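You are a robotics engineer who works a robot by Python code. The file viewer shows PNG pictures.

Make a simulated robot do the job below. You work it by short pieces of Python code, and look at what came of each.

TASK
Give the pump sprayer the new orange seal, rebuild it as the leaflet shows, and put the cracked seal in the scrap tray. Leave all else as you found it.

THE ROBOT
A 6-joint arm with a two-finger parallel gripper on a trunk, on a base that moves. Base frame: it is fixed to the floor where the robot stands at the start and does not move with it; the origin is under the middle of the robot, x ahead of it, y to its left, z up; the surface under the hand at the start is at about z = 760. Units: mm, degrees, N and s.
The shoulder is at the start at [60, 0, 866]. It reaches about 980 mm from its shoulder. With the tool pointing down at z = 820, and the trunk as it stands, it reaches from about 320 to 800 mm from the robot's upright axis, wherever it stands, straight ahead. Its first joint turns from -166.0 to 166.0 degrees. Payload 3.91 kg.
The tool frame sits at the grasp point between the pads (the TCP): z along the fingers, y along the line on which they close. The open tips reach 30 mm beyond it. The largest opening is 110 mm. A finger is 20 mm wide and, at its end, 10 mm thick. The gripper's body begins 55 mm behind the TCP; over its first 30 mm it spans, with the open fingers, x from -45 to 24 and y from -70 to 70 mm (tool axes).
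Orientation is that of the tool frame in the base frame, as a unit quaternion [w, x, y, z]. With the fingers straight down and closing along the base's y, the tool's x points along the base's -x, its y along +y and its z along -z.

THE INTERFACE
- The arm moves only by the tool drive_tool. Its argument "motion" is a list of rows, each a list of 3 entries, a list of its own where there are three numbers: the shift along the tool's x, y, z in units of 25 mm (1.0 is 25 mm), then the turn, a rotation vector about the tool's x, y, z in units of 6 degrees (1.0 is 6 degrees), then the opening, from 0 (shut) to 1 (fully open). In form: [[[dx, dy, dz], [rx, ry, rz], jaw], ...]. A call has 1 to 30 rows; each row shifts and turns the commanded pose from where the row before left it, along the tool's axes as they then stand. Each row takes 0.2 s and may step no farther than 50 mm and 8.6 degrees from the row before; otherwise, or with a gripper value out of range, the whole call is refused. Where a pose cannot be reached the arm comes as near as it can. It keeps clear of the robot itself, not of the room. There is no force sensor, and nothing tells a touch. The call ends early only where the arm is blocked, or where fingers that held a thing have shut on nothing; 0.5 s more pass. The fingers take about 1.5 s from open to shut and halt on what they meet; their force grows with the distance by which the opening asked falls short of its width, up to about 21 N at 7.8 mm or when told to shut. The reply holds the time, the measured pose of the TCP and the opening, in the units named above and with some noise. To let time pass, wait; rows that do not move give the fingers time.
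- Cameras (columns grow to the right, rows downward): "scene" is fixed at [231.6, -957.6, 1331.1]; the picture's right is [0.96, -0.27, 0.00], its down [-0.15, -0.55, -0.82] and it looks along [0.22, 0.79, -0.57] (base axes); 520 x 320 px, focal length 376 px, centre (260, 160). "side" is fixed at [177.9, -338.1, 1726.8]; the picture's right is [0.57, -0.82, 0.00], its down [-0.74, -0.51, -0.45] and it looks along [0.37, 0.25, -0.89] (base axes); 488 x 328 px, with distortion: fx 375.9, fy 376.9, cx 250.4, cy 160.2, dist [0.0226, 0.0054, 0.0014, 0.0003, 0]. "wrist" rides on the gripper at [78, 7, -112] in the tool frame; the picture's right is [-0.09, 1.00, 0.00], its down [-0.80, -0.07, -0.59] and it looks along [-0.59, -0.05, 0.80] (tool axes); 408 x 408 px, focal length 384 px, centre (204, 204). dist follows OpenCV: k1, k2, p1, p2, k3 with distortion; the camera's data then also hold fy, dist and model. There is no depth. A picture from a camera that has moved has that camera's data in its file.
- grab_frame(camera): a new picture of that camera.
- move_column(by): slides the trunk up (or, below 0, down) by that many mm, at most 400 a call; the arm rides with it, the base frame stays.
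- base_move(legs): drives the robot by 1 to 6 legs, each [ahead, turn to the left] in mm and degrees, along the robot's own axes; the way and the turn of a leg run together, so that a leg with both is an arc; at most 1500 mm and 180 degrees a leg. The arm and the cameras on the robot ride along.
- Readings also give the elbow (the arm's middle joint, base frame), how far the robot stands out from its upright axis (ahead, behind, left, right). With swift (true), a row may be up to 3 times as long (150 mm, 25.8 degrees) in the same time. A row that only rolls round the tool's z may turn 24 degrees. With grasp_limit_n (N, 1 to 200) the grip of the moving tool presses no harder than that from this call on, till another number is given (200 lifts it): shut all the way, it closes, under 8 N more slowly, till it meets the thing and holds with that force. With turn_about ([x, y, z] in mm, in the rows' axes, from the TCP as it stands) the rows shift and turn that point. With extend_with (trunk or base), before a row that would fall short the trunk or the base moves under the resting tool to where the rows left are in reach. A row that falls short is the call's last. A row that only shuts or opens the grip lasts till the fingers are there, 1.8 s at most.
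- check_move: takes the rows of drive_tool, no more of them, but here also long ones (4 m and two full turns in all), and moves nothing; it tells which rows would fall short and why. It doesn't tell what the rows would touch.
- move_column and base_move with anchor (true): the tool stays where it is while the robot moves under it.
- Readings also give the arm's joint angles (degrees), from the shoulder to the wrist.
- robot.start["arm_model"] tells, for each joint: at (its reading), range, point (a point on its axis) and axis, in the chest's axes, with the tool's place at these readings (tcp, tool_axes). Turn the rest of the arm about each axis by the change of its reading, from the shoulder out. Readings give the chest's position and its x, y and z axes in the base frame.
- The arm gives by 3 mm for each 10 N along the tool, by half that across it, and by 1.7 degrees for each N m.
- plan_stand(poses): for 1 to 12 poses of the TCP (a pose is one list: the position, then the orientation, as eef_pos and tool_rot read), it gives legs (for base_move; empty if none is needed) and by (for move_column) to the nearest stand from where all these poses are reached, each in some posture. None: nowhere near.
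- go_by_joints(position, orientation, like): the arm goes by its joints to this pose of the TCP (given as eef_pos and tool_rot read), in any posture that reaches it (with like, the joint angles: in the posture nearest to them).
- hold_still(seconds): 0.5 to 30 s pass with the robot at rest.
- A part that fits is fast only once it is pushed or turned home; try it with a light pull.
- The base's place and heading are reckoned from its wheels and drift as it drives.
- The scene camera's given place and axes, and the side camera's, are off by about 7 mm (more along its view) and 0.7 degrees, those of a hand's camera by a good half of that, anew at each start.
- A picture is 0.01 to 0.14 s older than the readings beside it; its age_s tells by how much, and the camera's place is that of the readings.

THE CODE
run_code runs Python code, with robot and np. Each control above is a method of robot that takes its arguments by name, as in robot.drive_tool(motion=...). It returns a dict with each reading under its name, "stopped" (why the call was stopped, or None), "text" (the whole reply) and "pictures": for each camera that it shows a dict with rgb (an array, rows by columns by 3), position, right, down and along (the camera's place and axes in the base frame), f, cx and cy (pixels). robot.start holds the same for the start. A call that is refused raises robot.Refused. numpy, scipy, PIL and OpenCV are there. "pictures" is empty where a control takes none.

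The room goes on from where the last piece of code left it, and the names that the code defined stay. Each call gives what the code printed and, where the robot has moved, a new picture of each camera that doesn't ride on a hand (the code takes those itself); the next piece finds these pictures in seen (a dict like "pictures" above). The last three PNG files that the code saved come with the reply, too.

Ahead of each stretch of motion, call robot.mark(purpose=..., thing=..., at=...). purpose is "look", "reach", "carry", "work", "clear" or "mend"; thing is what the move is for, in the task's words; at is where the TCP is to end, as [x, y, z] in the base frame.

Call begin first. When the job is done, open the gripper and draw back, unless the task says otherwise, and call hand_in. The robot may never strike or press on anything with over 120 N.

Request:
begin()

```text
The code runs in /workdir/runs/start0.
t: 0.0
eef_pos: [427.5, 34.6, 1000.9]
tool_rot: [0.0, 0.0, 1.0, -0.001]
width: 109.9
joint angles: [-5.4, -5.0, 0.0, 110.4, 0.0, 74.6, 5.4]
elbow: [62.5, 1.2, 1264.5]
trunk travel left (down, up): [-291.0, 319.0]
robot x, y, heading: [1.2, -0.3, -0.3]
stands out: [473.0, 260.0, 263.0, 263.0]
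chest position: [-0.8, 0.1, 866.3]
chest axes: [[1.0, 0.0, 0.0], [0.0, 1.0, 0.0], [0.0, 0.0, 1.0]]
at 0 s; pictures: scene, side
```

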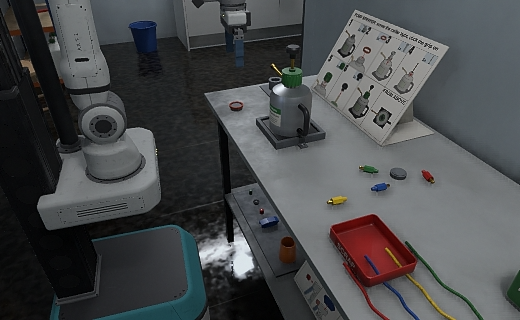

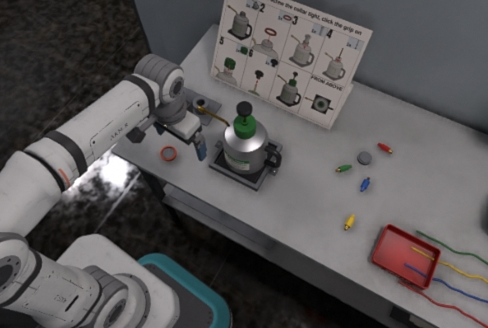

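```python
from PIL import Image
import cv2, json
print(robot.start.keys())
print(robot.start['text'])
print(robot.start['arm_model'])
def save(p,name,s=3,crop=None):
    im=p['rgb'] if isinstance(p,dict) else p
    if crop: im=im[crop[1]:crop[3],crop[0]:crop[2]]
    Image.fromarray(np.asarray(im).astype(np.uint8)).resize((im.shape[1]*s,im.shape[0]*s),Image.BICUBIC).save(name)
P={}
for c in ['scene','side','wrist']:
    r=robot.grab_frame(camera=c)
    P[c]=r['pictures'][c]
    print({k:v for k,v in P[c].items() if k!='rgb'})
    save(P[c],c+'.png')
print(r.keys())
```

```text
dict_keys(['stopped', 'text', 't', 'eef_pos', 'tool_rot', 'width', 'joint angles', 'elbow', 'trunk travel left (down, up)', 'robot x, y, heading', 'stands out', 'chest position', 'chest axes', 'pictures', 'arm_model'])
t: 0.0
eef_pos: [427.5, 34.6, 1000.9]
tool_rot: [0.0, 0.0, 1.0, -0.001]
width: 109.9
joint angles: [-5.4, -5.0, 0.0, 110.4, 0.0, 74.6, 5.4]
elbow: [62.5, 1.2, 1264.5]
trunk travel left (down, up): [-291.0, 319.0]
robot x, y, heading: [1.2, -0.3, -0.3]
stands out: [473.0, 260.0, 263.0, 263.0]
chest position: [-0.8, 0.1, 866.3]
chest axes: [[1.0, 0.0, 0.0], [0.0, 1.0, 0.0], [0.0, 0.0, 1.0]]
{'at': [-5.42, -4.99, 0.0, 110.37, 0.0, 74.61, 5.42], 'range': [[-164.0, 164.0], [-84.0, 118.0], [0.0, 0.0], [2.0, 147.0], [-164.0, 164.0], [-115.0, 115.0], [-172.0, 172.0]], 'point': [[60.0, 0.0, -159.8], [60.0, 0.0, 0.2], [49.6, -1.0, 119.7], [62.8, 0.2, 401.9], [186.5, 12.0, 407.0], [428.0, 34.9, 340.2], [428.0, 34.9, 270.2]], 'axis': [[0.0, 0.0, -1.0], [-0.0944, 0.9955, 0.0], [0.0, 0.0, 0.0], [-0.0944, 0.9955, 0.0], [0.9599, 0.091, -0.2653], [-0.0944, 0.9955, 0.0], [0.0, 0.0, -1.0]], 'slides': [False, False, False, False, False, False, False], 'tcp': [428.0, 34.9, 135.2], 'tool_axes': [[-1.0, 0.0001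, 0.0], [0.0001, 1.0, 0.0], [0.0, 0.0, -1.0]]}
{'position': array([ 231.6, -957.6, 1331.1]), 'right': array([ 0.9625, -0.2713,  0.    ]), 'down': array([-0.1545, -0.548 , -0.8221]), 'along': array([ 0.223 ,  0.7913, -0.5694]), 'f': 375.8, 'cx': 260.0, 'cy': 160.0, 'age_s': 0.055}
{'position': array([ 177.9, -338.1, 1726.8]), 'right': array([ 0.5696, -0.8219,  0.    ]), 'down': array([-0.7353, -0.5096, -0.4468]), 'along': array([ 0.3672,  0.2545, -0.8947]), 'f': 375.9, 'cx': 250.4, 'cy': 160.2, 'fy': 376.9, 'dist': array([0.0226, 0.0054, 0.0014, 0.0003, 0.    ]), 'model': 'radial', 'age_s': 0.036}
{'position': array([ 348.7,   42.7, 1111.5]), 'right': array([8.770e-02, 9.961e-01, 9.000e-04]), 'down': array([ 0.8004, -0.071 ,  0.5951]), 'along': array([ 0.5929, -0.0515, -0.8036]), 'f': 384.3, 'cx': 204.0, 'cy': 204.0, 'age_s': 0.041}
dict_keys(['stopped', 'text', 'taken', 'pictures'])
at 0 s; pictures: scene.png, side.png, wrist.png
```

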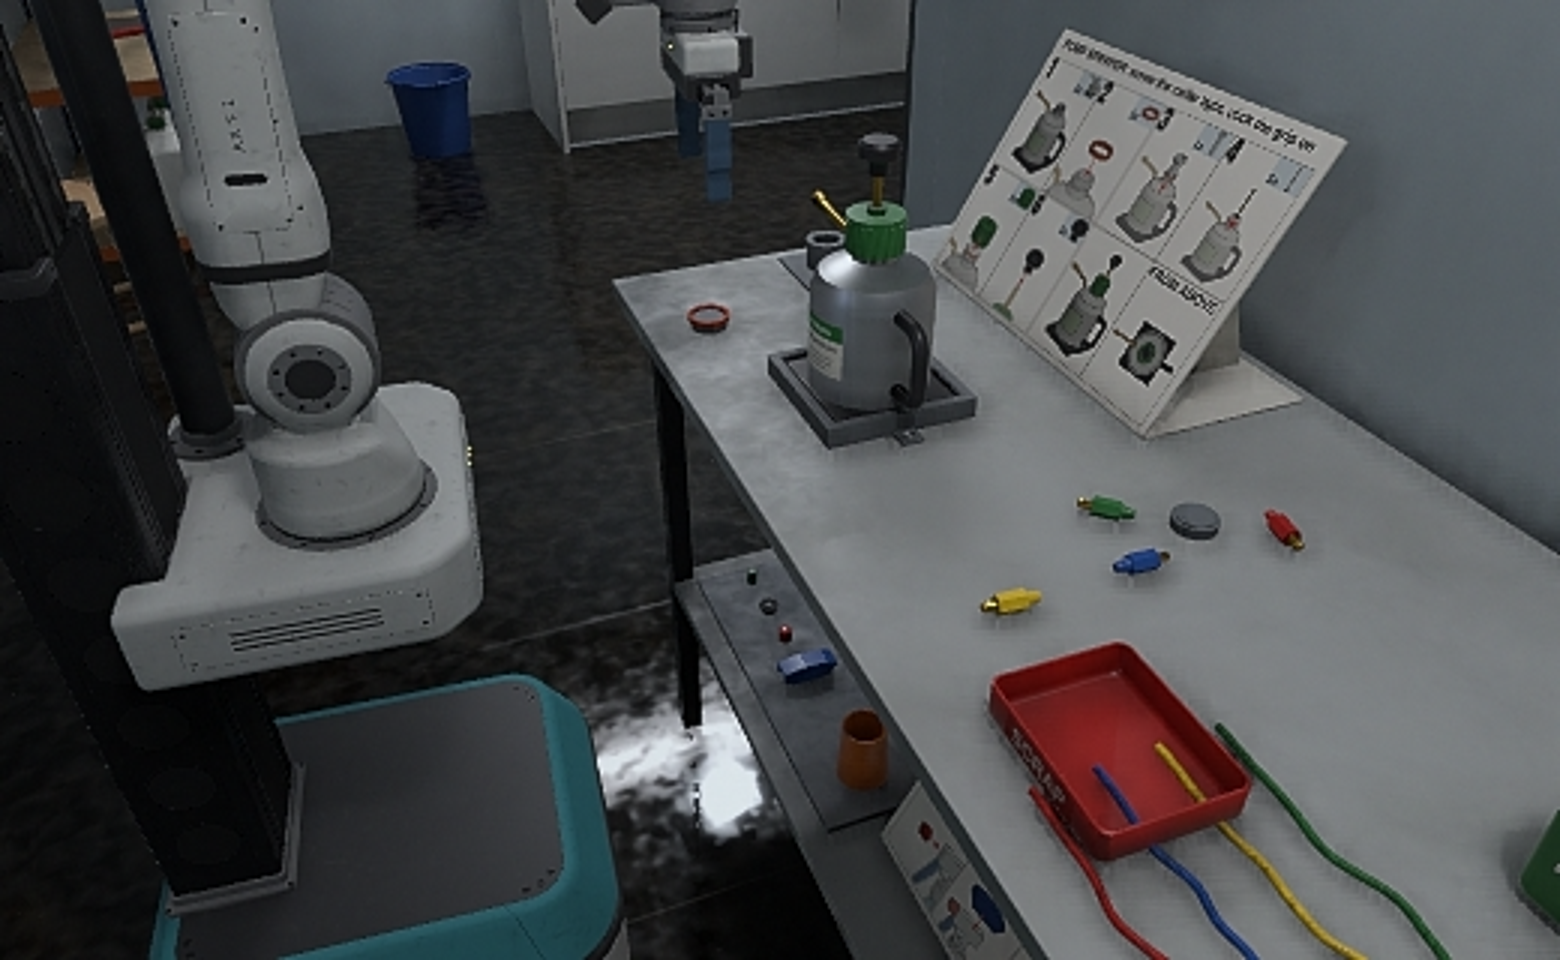

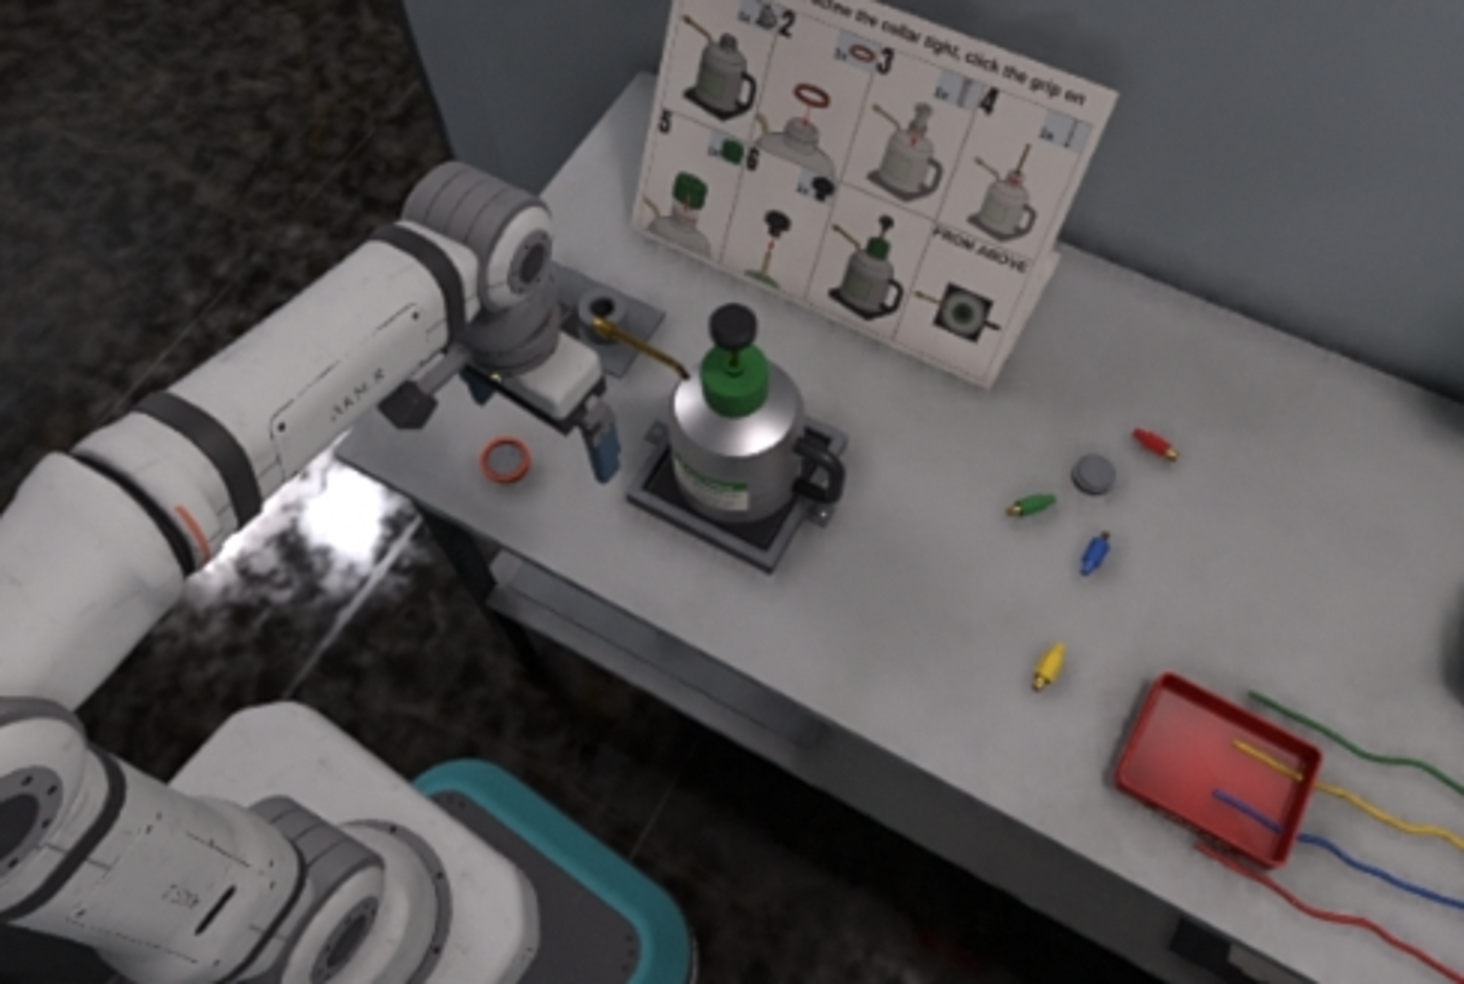

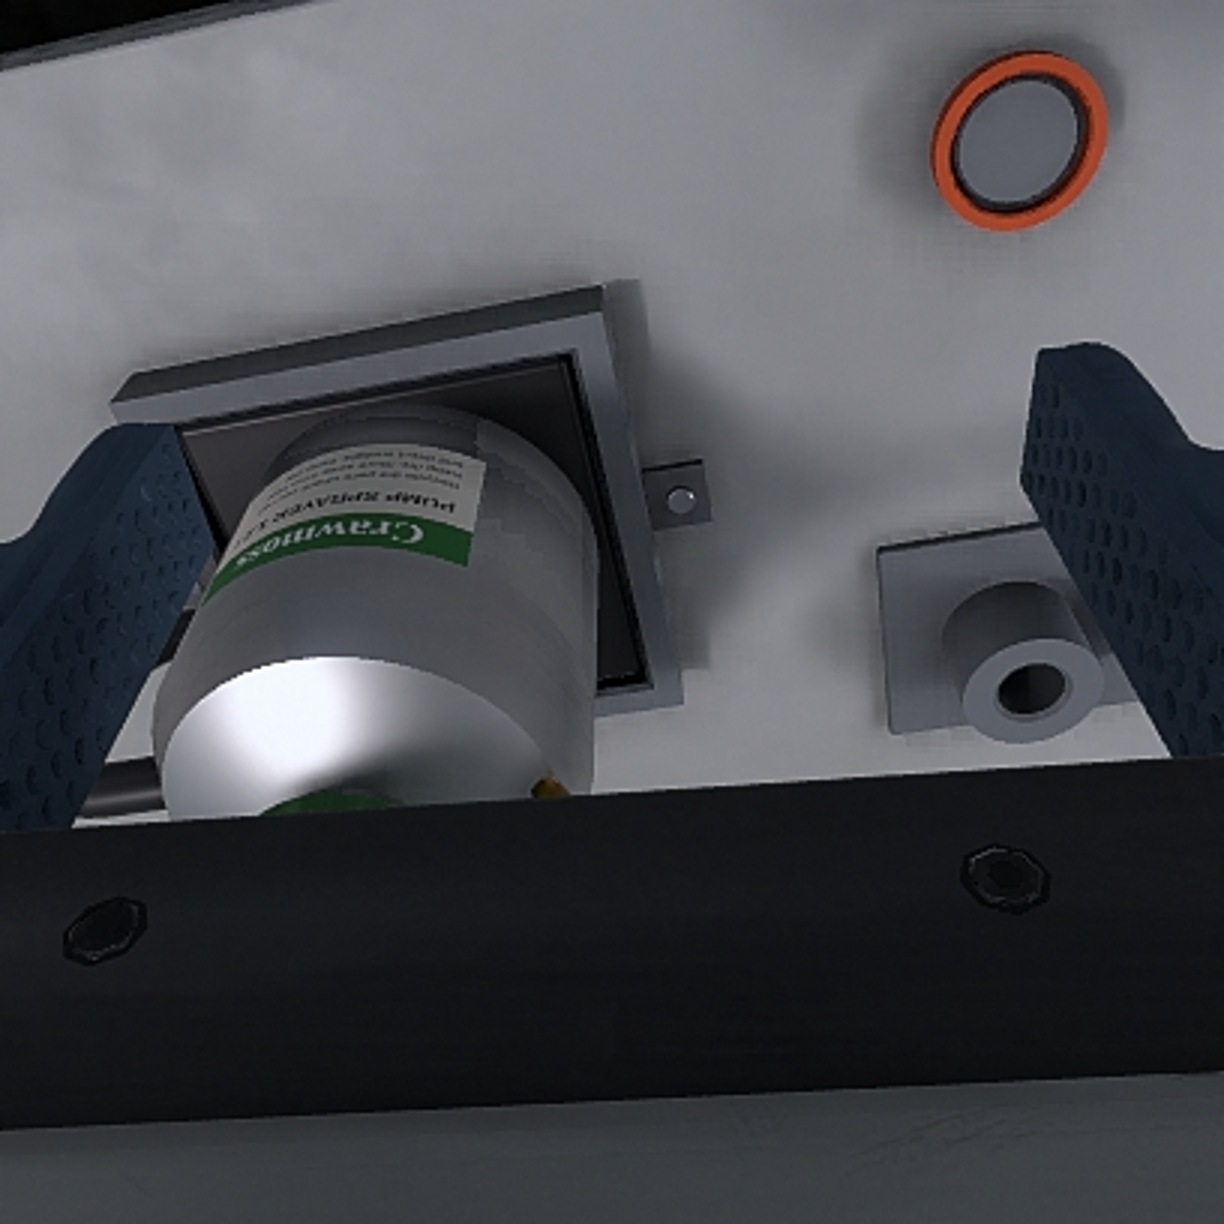

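```python
def avg(c,n=8):
    ims=[]
    for i in range(n):
        p=robot.grab_frame(camera=c)['pictures'][c]
        ims.append(p['rgb'].astype(float))
    q=dict(p); q['rgb']=np.mean(ims,0); return q
A={c:avg(c,12) for c in ['scene','side','wrist']}
def rect(p,pts,W=1400,H=900,name='r.png'):
    M=cv2.getPerspectiveTransform(np.float32(pts),np.float32([[0,0],[W,0],[W,H],[0,H]]))
    o=cv2.warpPerspective(p['rgb'].astype(np.float32),M,(W,H),flags=cv2.INTER_LANCZOS4)
    o=np.clip(o*1.4,0,255).astype(np.uint8)
    Image.fromarray(o).save(name)
rect(A['scene'],np.array([[1066,28],[1348,140],[1147,436],[934,266]])/3-0.33,name='l1.png')
rect(A['side'],np.array([[680,-50],[1118,93],[990,388],[632,226]])/3-0.33,name='l2.png')
save(A['scene'],'c.png',8,(215,30,345,160))
```

```text
at 0 s; pictures: l1.png, l2.png, c.png
```

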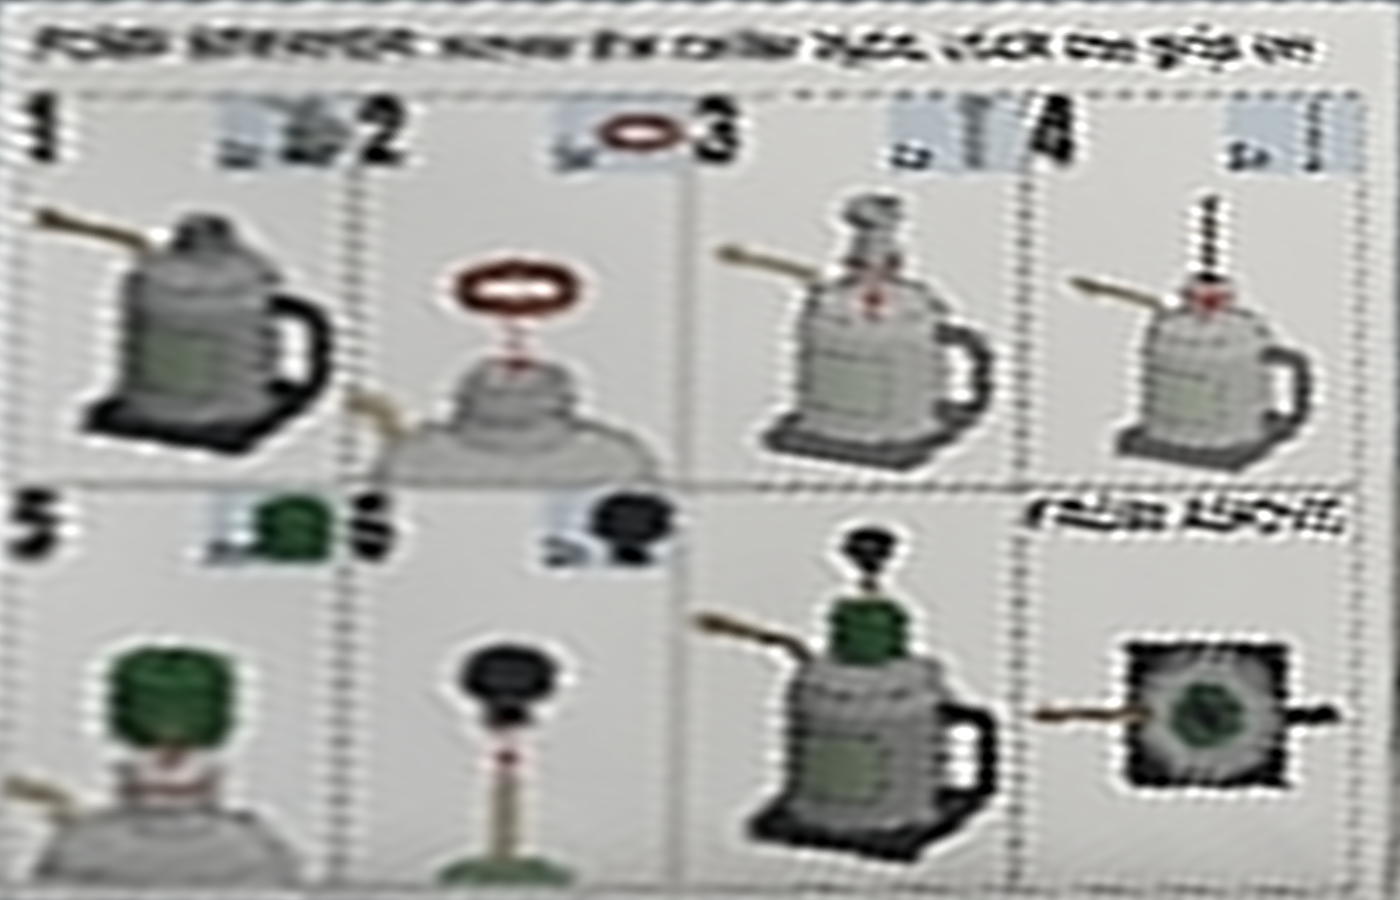

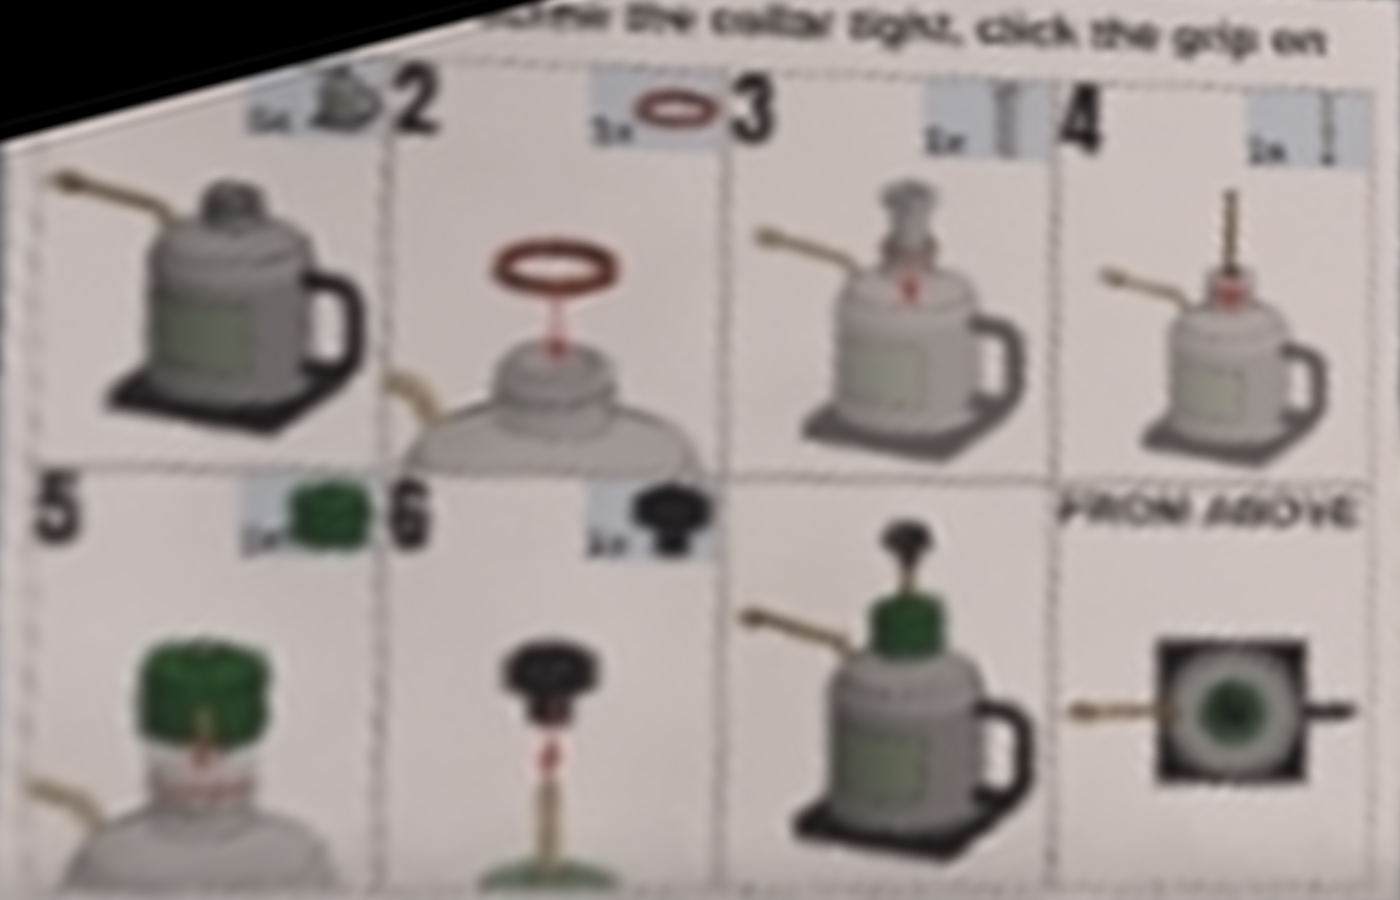

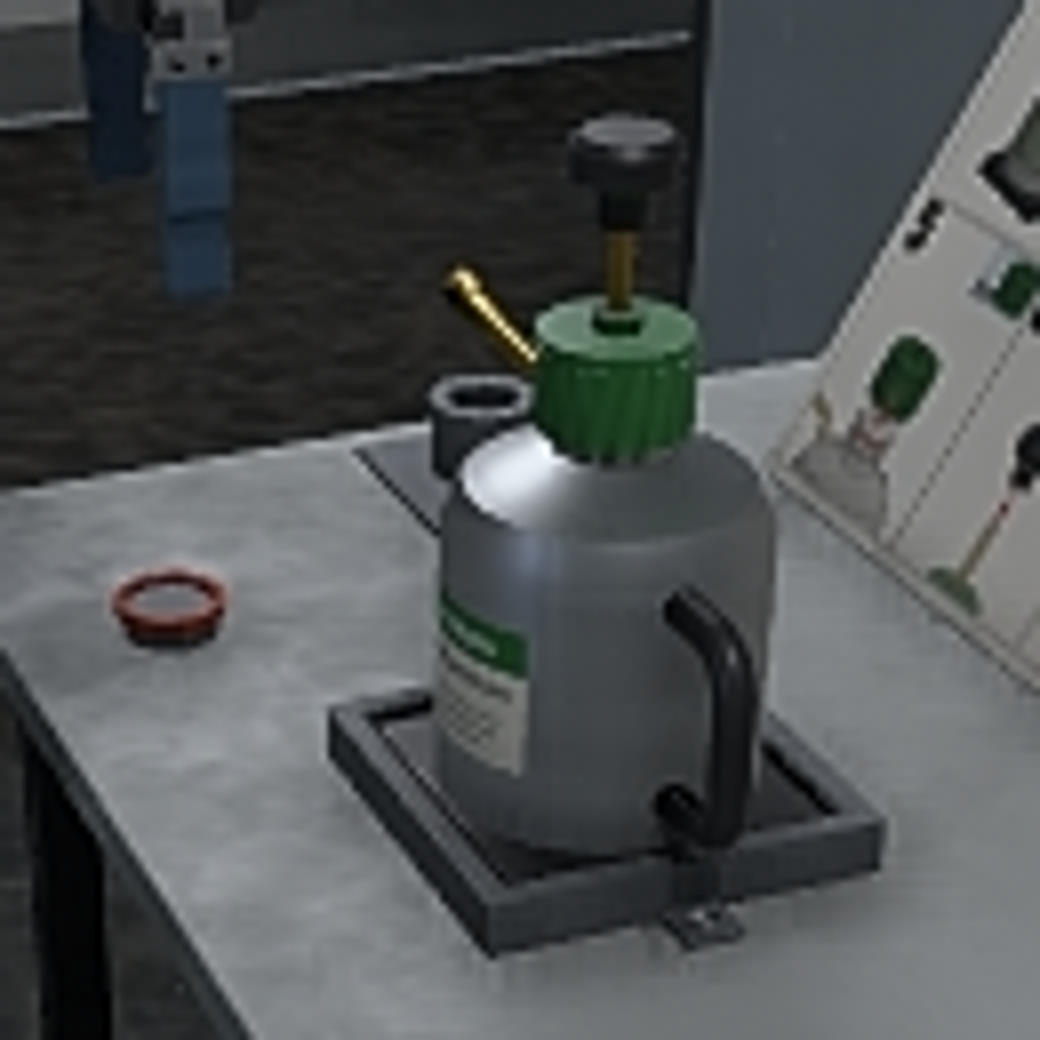

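```python
from scipy.spatial.transform import Rotation as Rot
from scipy.optimize import least_squares
np.set_printoptions(precision=2,suppress=True)
def ray(p,u,v):
    fy=p.get('fy',p['f'])
    x=(u-p['cx'])/p['f']; y=(v-p['cy'])/fy
    if 'dist' in p:
        K=np.array([[p['f'],0,p['cx']],[0,fy,p['cy']],[0,0,1]])
        x,y=cv2.undistortPoints(np.array([[[u,v]]],float),K,np.array(p['dist']))[0,0]
    d=np.array(p['right'])*x+np.array(p['down'])*y+np.array(p['along'])
    return np.array(p['position'],float),d/np.linalg.norm(d)
def onz(p,u,v,z):
    o,d=ray(p,u,v); return o+d*(z-o[2])/d[2]
def proj(p,X):
    X=np.atleast_2d(np.array(X,float))-p['position']
    x=X@p['right'];y=X@p['down'];z=X@p['along']
    x=x/z;y=y/z
    if 'dist' in p:
        k1,k2,p1,p2,k3=p['dist'];r2=x*x+y*y
        s=1+k1*r2+k2*r2*r2
        x,y=x*s+2*p1*x*y+p2*(r2+2*x*x),y*s+p1*(r2+2*y*y)+2*p2*x*y
    return np.stack([x*p['f']+p['cx'],y*p.get('fy',p['f'])+p['cy']],1)
def tri(obs):
    Am=np.zeros((3,3));b=np.zeros(3);R=[]
    for p,u,v in obs:
        o,d=ray(p,u,v);M=np.eye(3)-np.outer(d,d);Am+=M;b+=M@o;R.append((o,M))
    X=np.linalg.solve(Am,b)
    return X,np.array([np.linalg.norm(M@(X-o)) for o,M in R])
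S,D,W=A['scene'],A['side'],A['wrist']
def sc(x,y): return (S,215+x/8,30+y/8)
print('knob top',tri([sc(625,133),(D,733/3,323/3)]))
print('collar top',tri([sc(617,325),(D,734/3,368/3)]))
print('seal',tri([sc(171,598),(D,505/3,460/3),(W,1020/3,143/3)]))
print('socket',tri([sc(482,395),(D,602/3,308/3),(W,1032/3,690/3)]))
print('nozzle',tri([sc(458,278),(D,600/3,325/3)]))
print('frame c1',tri([sc(330,708),(D,627/3,492/3),(W,604/3,312/3)]))
print('frame c2',tri([sc(492,905),(D,772/3,560/3),(W,110/3,404/3)]))
print('frame c3',tri([sc(886,822),(D,848/3,432/3)]))
print('table corner',tri([(S,613/3,281/3),(D,338/3,455/3)]))
print('puck',tri([(S,1195/3,517/3),(D,1094/3,472/3)]))
for a,b in [((992,680),(1118,768)),((1124,644),(1166,675)),((1252,780),(1322,758)),((1102,838),(1280,866))]:
    print('tray',tri([(S,a[0]/3,a[1]/3),(D,b[0]/3,b[1]/3)]))
for a,b in [((1348,140),(1118,93)),((1147,436),(990,388)),((934,266),(632,226))]:
    print('leaf',tri([(S,a[0]/3,a[1]/3),(D,b[0]/3,b[1]/3)]))
save(D,'c.png',8,(145,70,295,200))
save(D,'c2.png',8,(360,210,488,328))
save(S,'c3.png',7,(320,200,490,320))
```

```text
knob top (array([ 573.87,  -49.32, 1017.1 ]), array([3., 3.]))
collar top (array([574.75, -48.53, 951.84]), array([3.01, 3.01]))
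seal (array([454.02, 145.29, 771.62]), array([7.94, 5.41, 9.51]))
socket (array([598.35, 144.01, 843.61]), array([ 6.12, 15.73, 11.75]))
nozzle (array([559.54,  81.42, 923.04]), array([3.17, 3.17]))
frame c1 (array([491.15,  25.45, 776.16]), array([7.02, 4.14, 8.15]))
frame c2 (array([ 507.1 , -130.46,  780.92]), array([5.11, 3.64, 8.73]))
frame c3 (array([ 662.17, -116.41,  783.35]), array([1.66, 1.66]))
table corner (array([371.9 , 277.31, 766.15]), array([3.02, 3.02]))
puck (array([ 763.73, -328.8 ,  773.69]), array([2.07, 2.07]))
tray (array([ 518.33, -468.78,  787.51]), array([0.47, 0.47]))
tray (array([ 613.83, -467.28,  793.24]), array([3.02, 3.02]))
tray (array([ 620.49, -599.75,  800.36]), array([4.13, 4.13]))
tray (array([ 522.67, -606.31,  790.53]), array([0.98, 0.98]))
leaf (array([ 939.14, -185.51, 1026.87]), array([2.98, 2.98]))
leaf (array([ 793.28, -202.3 ,  769.7 ]), array([3.75, 3.75]))
leaf (array([752.69, 213.71, 766.09]), array([2.76, 2.76]))
at 0 s; pictures: c.png, c2.png, c3.png
```

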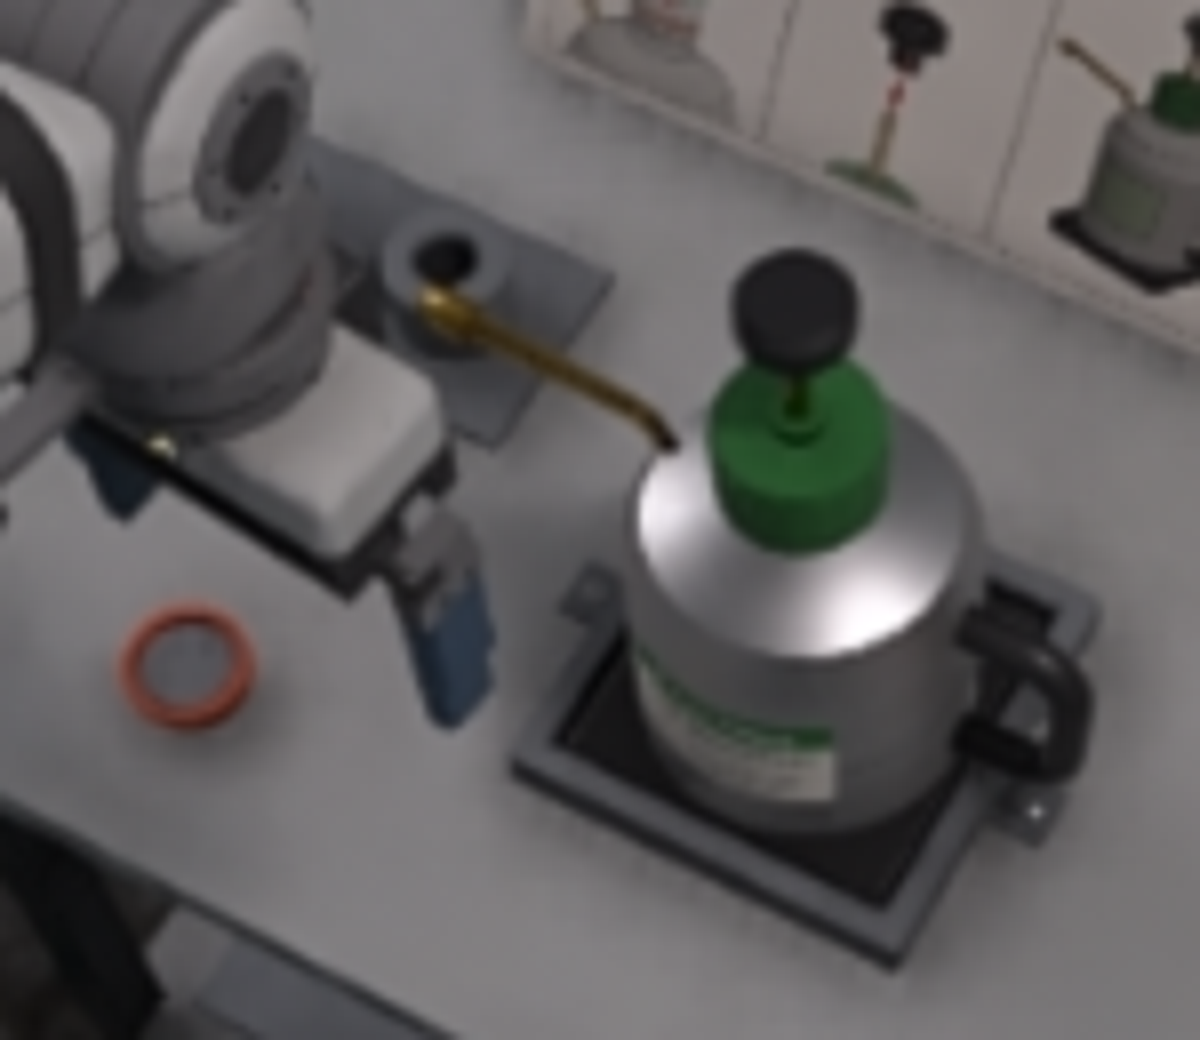

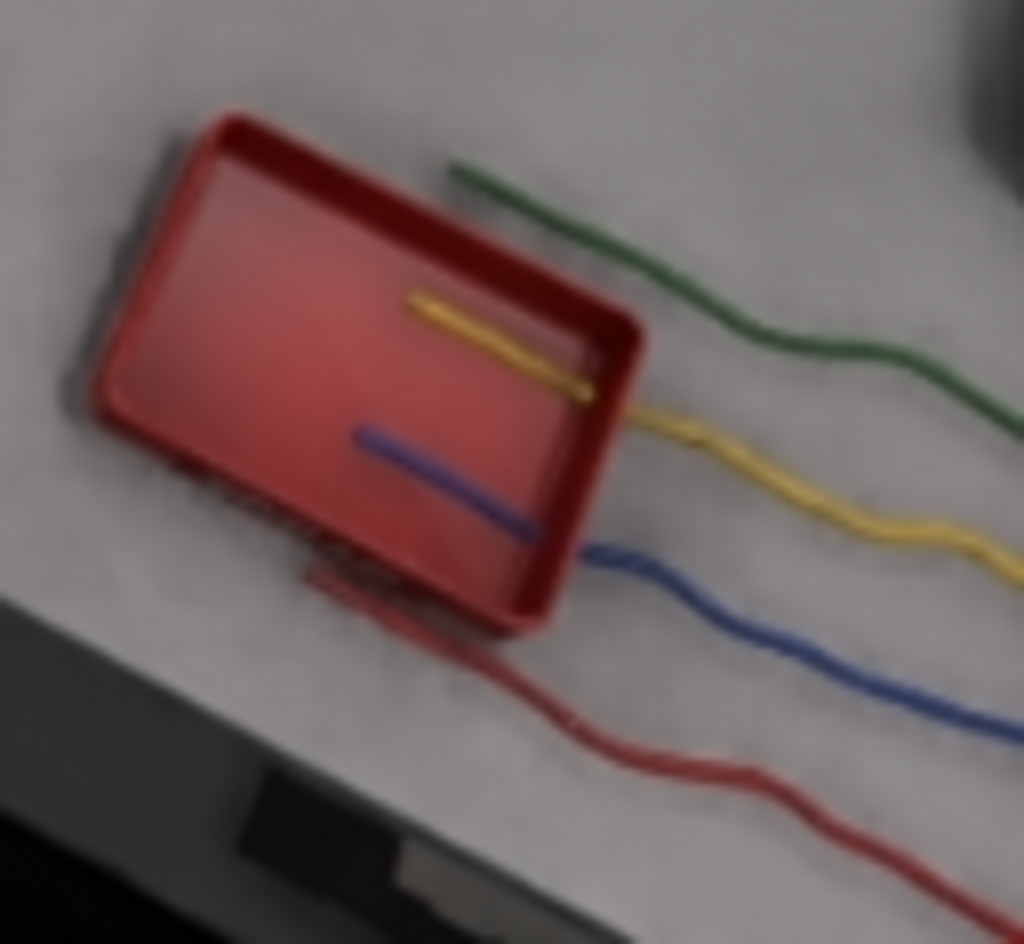

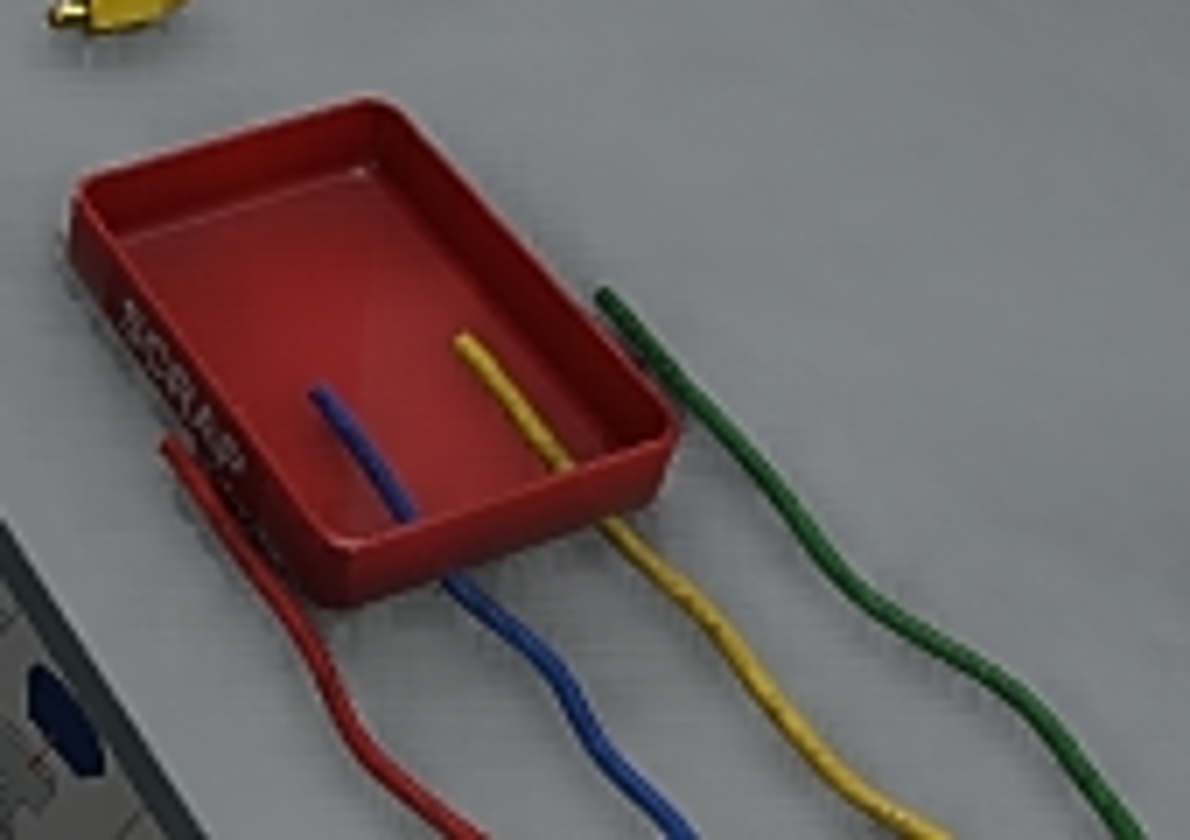

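```python
ps=[robot.grab_frame(camera='wrist') for i in range(5)]
print(ps[0]['text'])
for r in ps:
    p=r['pictures']['wrist'];print(p['position'],p['along']*100,p['right']*100)
def q2R(q): return Rot.from_quat([q[1],q[2],q[3],q[0]]).as_matrix()
R0=q2R(robot.start['tool_rot']);p0=np.array(robot.start['eef_pos'])
print(R0.T@(W['position']-p0),[ (R0.T@W[k]).round(4).tolist() for k in ['right','down','along']])
for x in (10,-10):
    for y in (55,-55):
        X=p0+R0@np.array([x,y,30])
        print(x,y,proj(W,X)*3,(proj(S,X)-[215,30])*8,(proj(D,X)-[145,70])*8)
print(robot.check_move(motion=[[[0,0,0],[0,0,0],1]])['text'])
print(onz(W,1032/3,690/3,805),onz(D,145+447/8,70+260/8,805),onz(S,215+482/8,30+395/8,805))
print(onz(W,1020/3,143/3,772),onz(D,505/3,460/3,772),onz(S,215+171/8,30+598/8,772))
g=np.clip((W['rgb']/255)**0.6*255,0,255)
save(g,'c.png',8,(0,110,110,280));save(g,'c2.png',8,(310,100,408,270))
```

```text
taken
[ 348.7   42.7 1111.5] [ 59.29  -5.15 -80.36] [ 8.77 99.61  0.09]
[ 348.7   42.7 1111.5] [ 59.29  -5.15 -80.36] [ 8.77 99.61  0.09]
[ 348.7   42.7 1111.5] [ 59.29  -5.15 -80.36] [ 8.77 99.61  0.09]
[ 348.7   42.7 1111.5] [ 59.29  -5.15 -80.36] [ 8.77 99.61  0.09]
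[ 348.7   42.7 1111.5] [ 59.29  -5.15 -80.36] [ 8.77 99.61  0.09]
[  78.8     7.88 -110.62] [[-0.0877, 0.9961, -0.0029], [-0.8004, -0.0722, -0.595], [-0.5929, -0.0499, 0.8037]]
10 55 [[1012.13  368.45]] [[ 65.96 183.44]] [[101.98 527.18]]
10 -55 [[193.23 435.3 ]] [[130.83 290.74]] [[399.65 720.41]]
-10 55 [[995.46 499.14]] [[120.78 178.37]] [[147.21 478.41]]
-10 -55 [[234.63 557.05]] [[190.17 284.74]] [[443.73 668.36]]
every row is in reach
[621.45 165.85 805.  ] [629.42 153.6  805.  ] [626.76 244.27 805.  ]
[445.59 149.84 772.  ] [454.02 139.11 772.  ] [462.46 150.44 772.  ]
at 0 s; pictures: scene, side, c.png, c2.png
```

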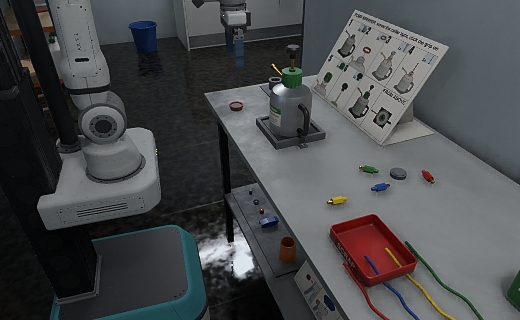

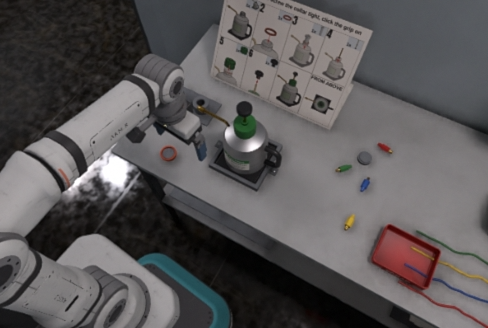

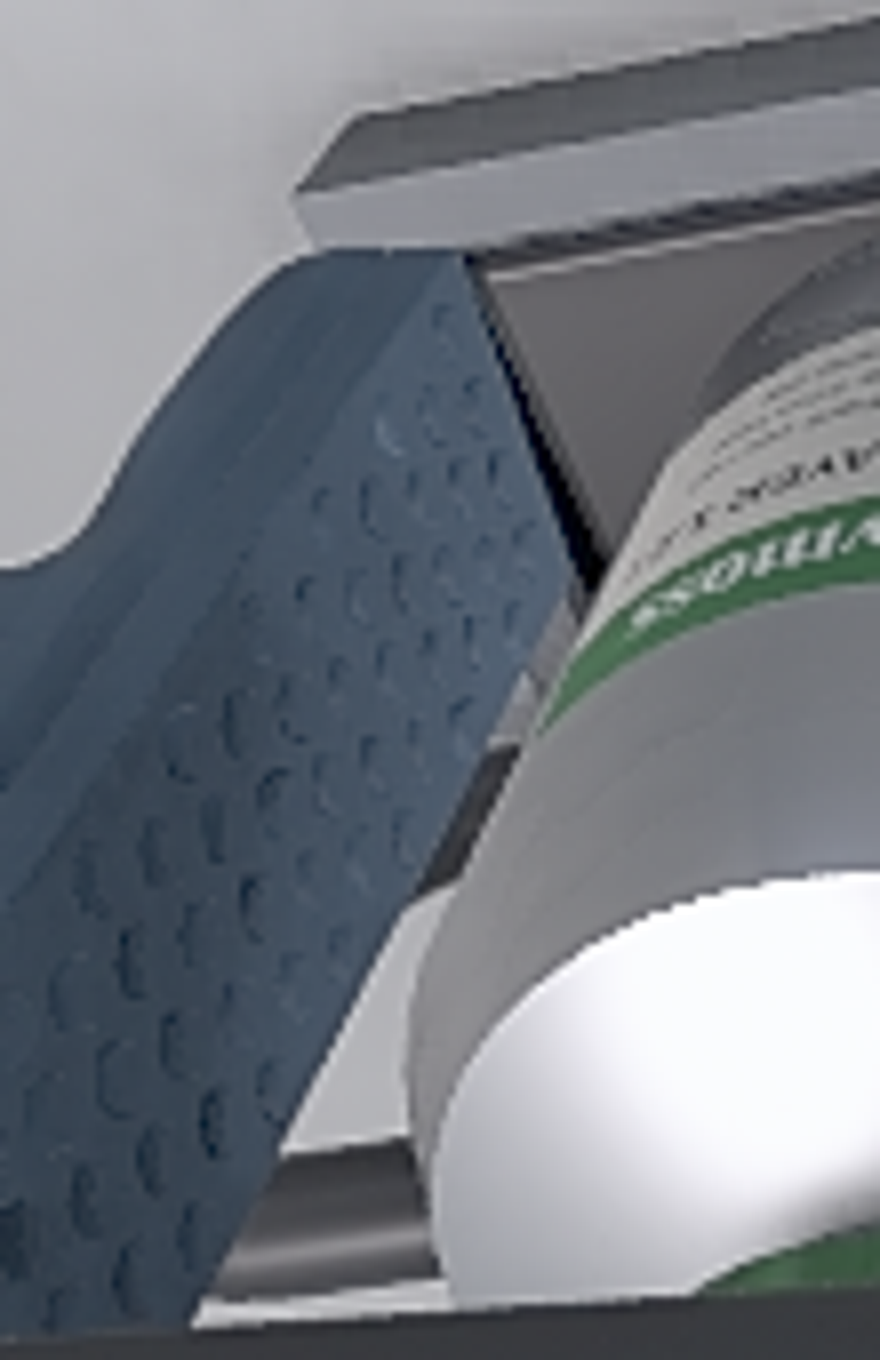

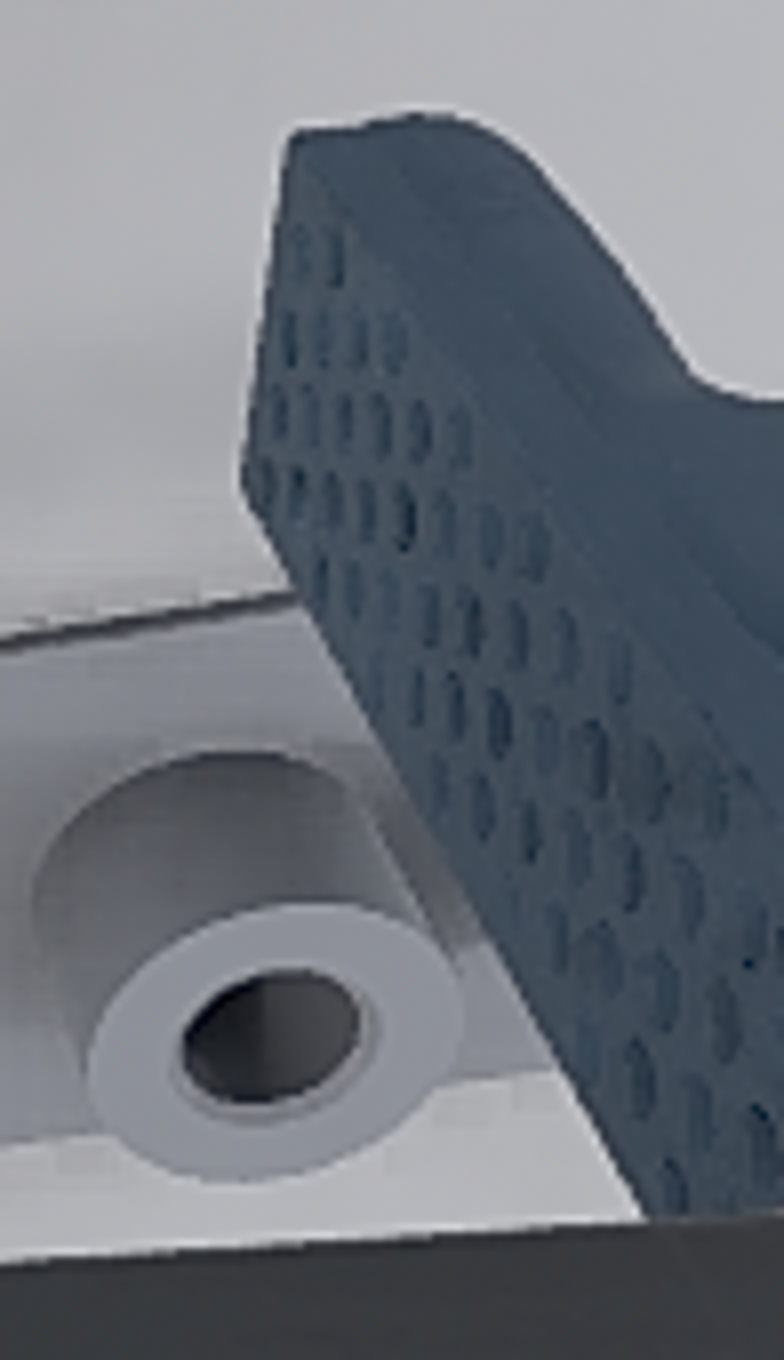

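```python
RD=np.diag([-1.,1.,-1.])
def Ryaw(a): return Rot.from_euler('z',a,degrees=True).as_matrix()@RD
class St: pass
st=St(); st.p=np.array([428.0,34.9,1001.3]); st.R=RD.copy(); st.jaw=1.0; st.last=robot.start
LOG=[]; PICS={}
def yaw_of(R):
    M=R@RD.T; return np.degrees(np.arctan2(M[1,0],M[0,0]))
def report(r):
    R=q2R(r['tool_rot'])
    print('t',r['t'],'cmd',st.p,'yaw %.1f'%yaw_of(st.R),'| meas',r['eef_pos'],'yaw %.1f'%yaw_of(R),'rotErr',np.degrees(Rot.from_matrix(R@st.R.T).as_rotvec()),'w',r['width'],'J',r['joint angles'],'stop',r['stopped'])
def rows_for(poses):
    p,R=st.p.copy(),st.R.copy(); rows=[]
    for (p2,R2,j) in poses:
        d=R.T@(np.array(p2)-p); rv=np.degrees(Rot.from_matrix(R.T@R2).as_rotvec())
        rows.append([(d/25).tolist(),(rv/6).tolist(),float(np.clip(j,0,1))]); p,R=np.array(p2,float),R2
    return rows
def drive(poses,**kw):
    for i in range(0,len(poses),30):
        ch=poses[i:i+30]
        r=robot.drive_tool(motion=rows_for(ch),**kw)
        st.p,st.R,st.jaw=np.array(ch[-1][0],float),ch[-1][1],ch[-1][2]; st.last=r
        LOG.append((st.p.copy(),st.R.copy(),{k:v for k,v in r.items() if k!='pictures'}))
        report(r)
        if r['stopped']:
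            print(r['text']);break
    return r
def path(wps,yaw=None,w=None,step=30,rad=25,R=None,wspan=(0,1),rspan=(0,1),yaw0=None):
    pts=[st.p]+[np.array(x,float) for x in wps]
    dense=[pts[0]]
    for i in range(1,len(pts)-1):
        a,b,c=pts[i-1],pts[i],pts[i+1]
        r1=min(rad,np.linalg.norm(a-b)/2,np.linalg.norm(c-b)/2)
        s=b+(a-b)/np.linalg.norm(a-b)*r1; e=b+(c-b)/np.linalg.norm(c-b)*r1
        for t in np.linspace(0,1,9): dense.append((1-t)**2*s+2*t*(1-t)*b+t*t*e)
    dense.append(pts[-1]); dense=np.array(dense)
    s=np.r_[0,np.cumsum(np.linalg.norm(np.diff(dense,axis=0),axis=1))]; L=s[-1]
    R1=R if R is not None else (st.R if yaw is None else Ryaw(yaw))
    rv=Rot.from_matrix(R1@st.R.T).as_rotvec()
    if yaw is not None and abs(yaw-yaw_of(st.R))>179: rv=np.radians([0,0,yaw-yaw_of(st.R)])
    ang=np.degrees(np.linalg.norm(rv))
    n=max(int(np.ceil(L/step*1.25)),int(np.ceil(ang/8.3*1.25/(rspan[1]-rspan[0]))),1)
    j1=st.jaw if w is None else w/110
    out=[]
    for k in range(1,n+1):
        t=k/n; a=0.2
        u=(t*t/(2*a) if t<a else (t-a/2 if t<1-a else 1-a-(1-t)**2/(2*a)))/(1-a)
        p=np.array([np.interp(u*L,s,dense[:,i]) for i in range(3)])
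        ur=np.clip((u-rspan[0])/(rspan[1]-rspan[0]),0,1); uw=np.clip((t-wspan[0])/(wspan[1]-wspan[0]),0,1)
        out.append((p,Rot.from_rotvec(rv*ur).as_matrix()@st.R,st.jaw+(j1-st.jaw)*uw))
    return out
def snap(name,n=4,s=3,show=True):
    p=avg('wrist',n); p['cmd_p']=st.p.copy();p['cmd_R']=st.R.copy();p['meas_p']=np.array(st.last['eef_pos']);p['meas_R']=q2R(st.last['tool_rot']);p['w']=st.last['width']
    PICS[name]=p
    if show: save(np.clip((p['rgb']/255)**0.7*255,0,255),'w_'+name+'.png',s)
    print(name,'cam in meas',p['meas_R'].T@(p['position']-p['meas_p']),'cam in cmd',st.R.T@(p['position']-st.p))
    return p
snap('s0',show=False)
robot.mark(purpose='reach',thing='pump grip',at=[568,-46,1025])
drive(path([[532,-45,1060]],w=76))
snap('s1');
```

```text
s0 cam in meas [  78.8     7.88 -110.62] cam in cmd [  79.3    7.8 -110.2]
t 1.7 cmd [ 532.  -45. 1060.] yaw 0.0 | meas [531.8, -44.3, 1058.5] yaw 0.0 rotErr [-0.23  0.    0.  ] w 76.0 J [5.4, 9.3, 0.0, 85.1, -0.1, 85.6, -5.4] stop None
s1 cam in meas [  79.      6.46 -111.13] cam in cmd [  79.2    7.6 -109.6]
at 2 s; pictures: scene, side, w_s1.png
```

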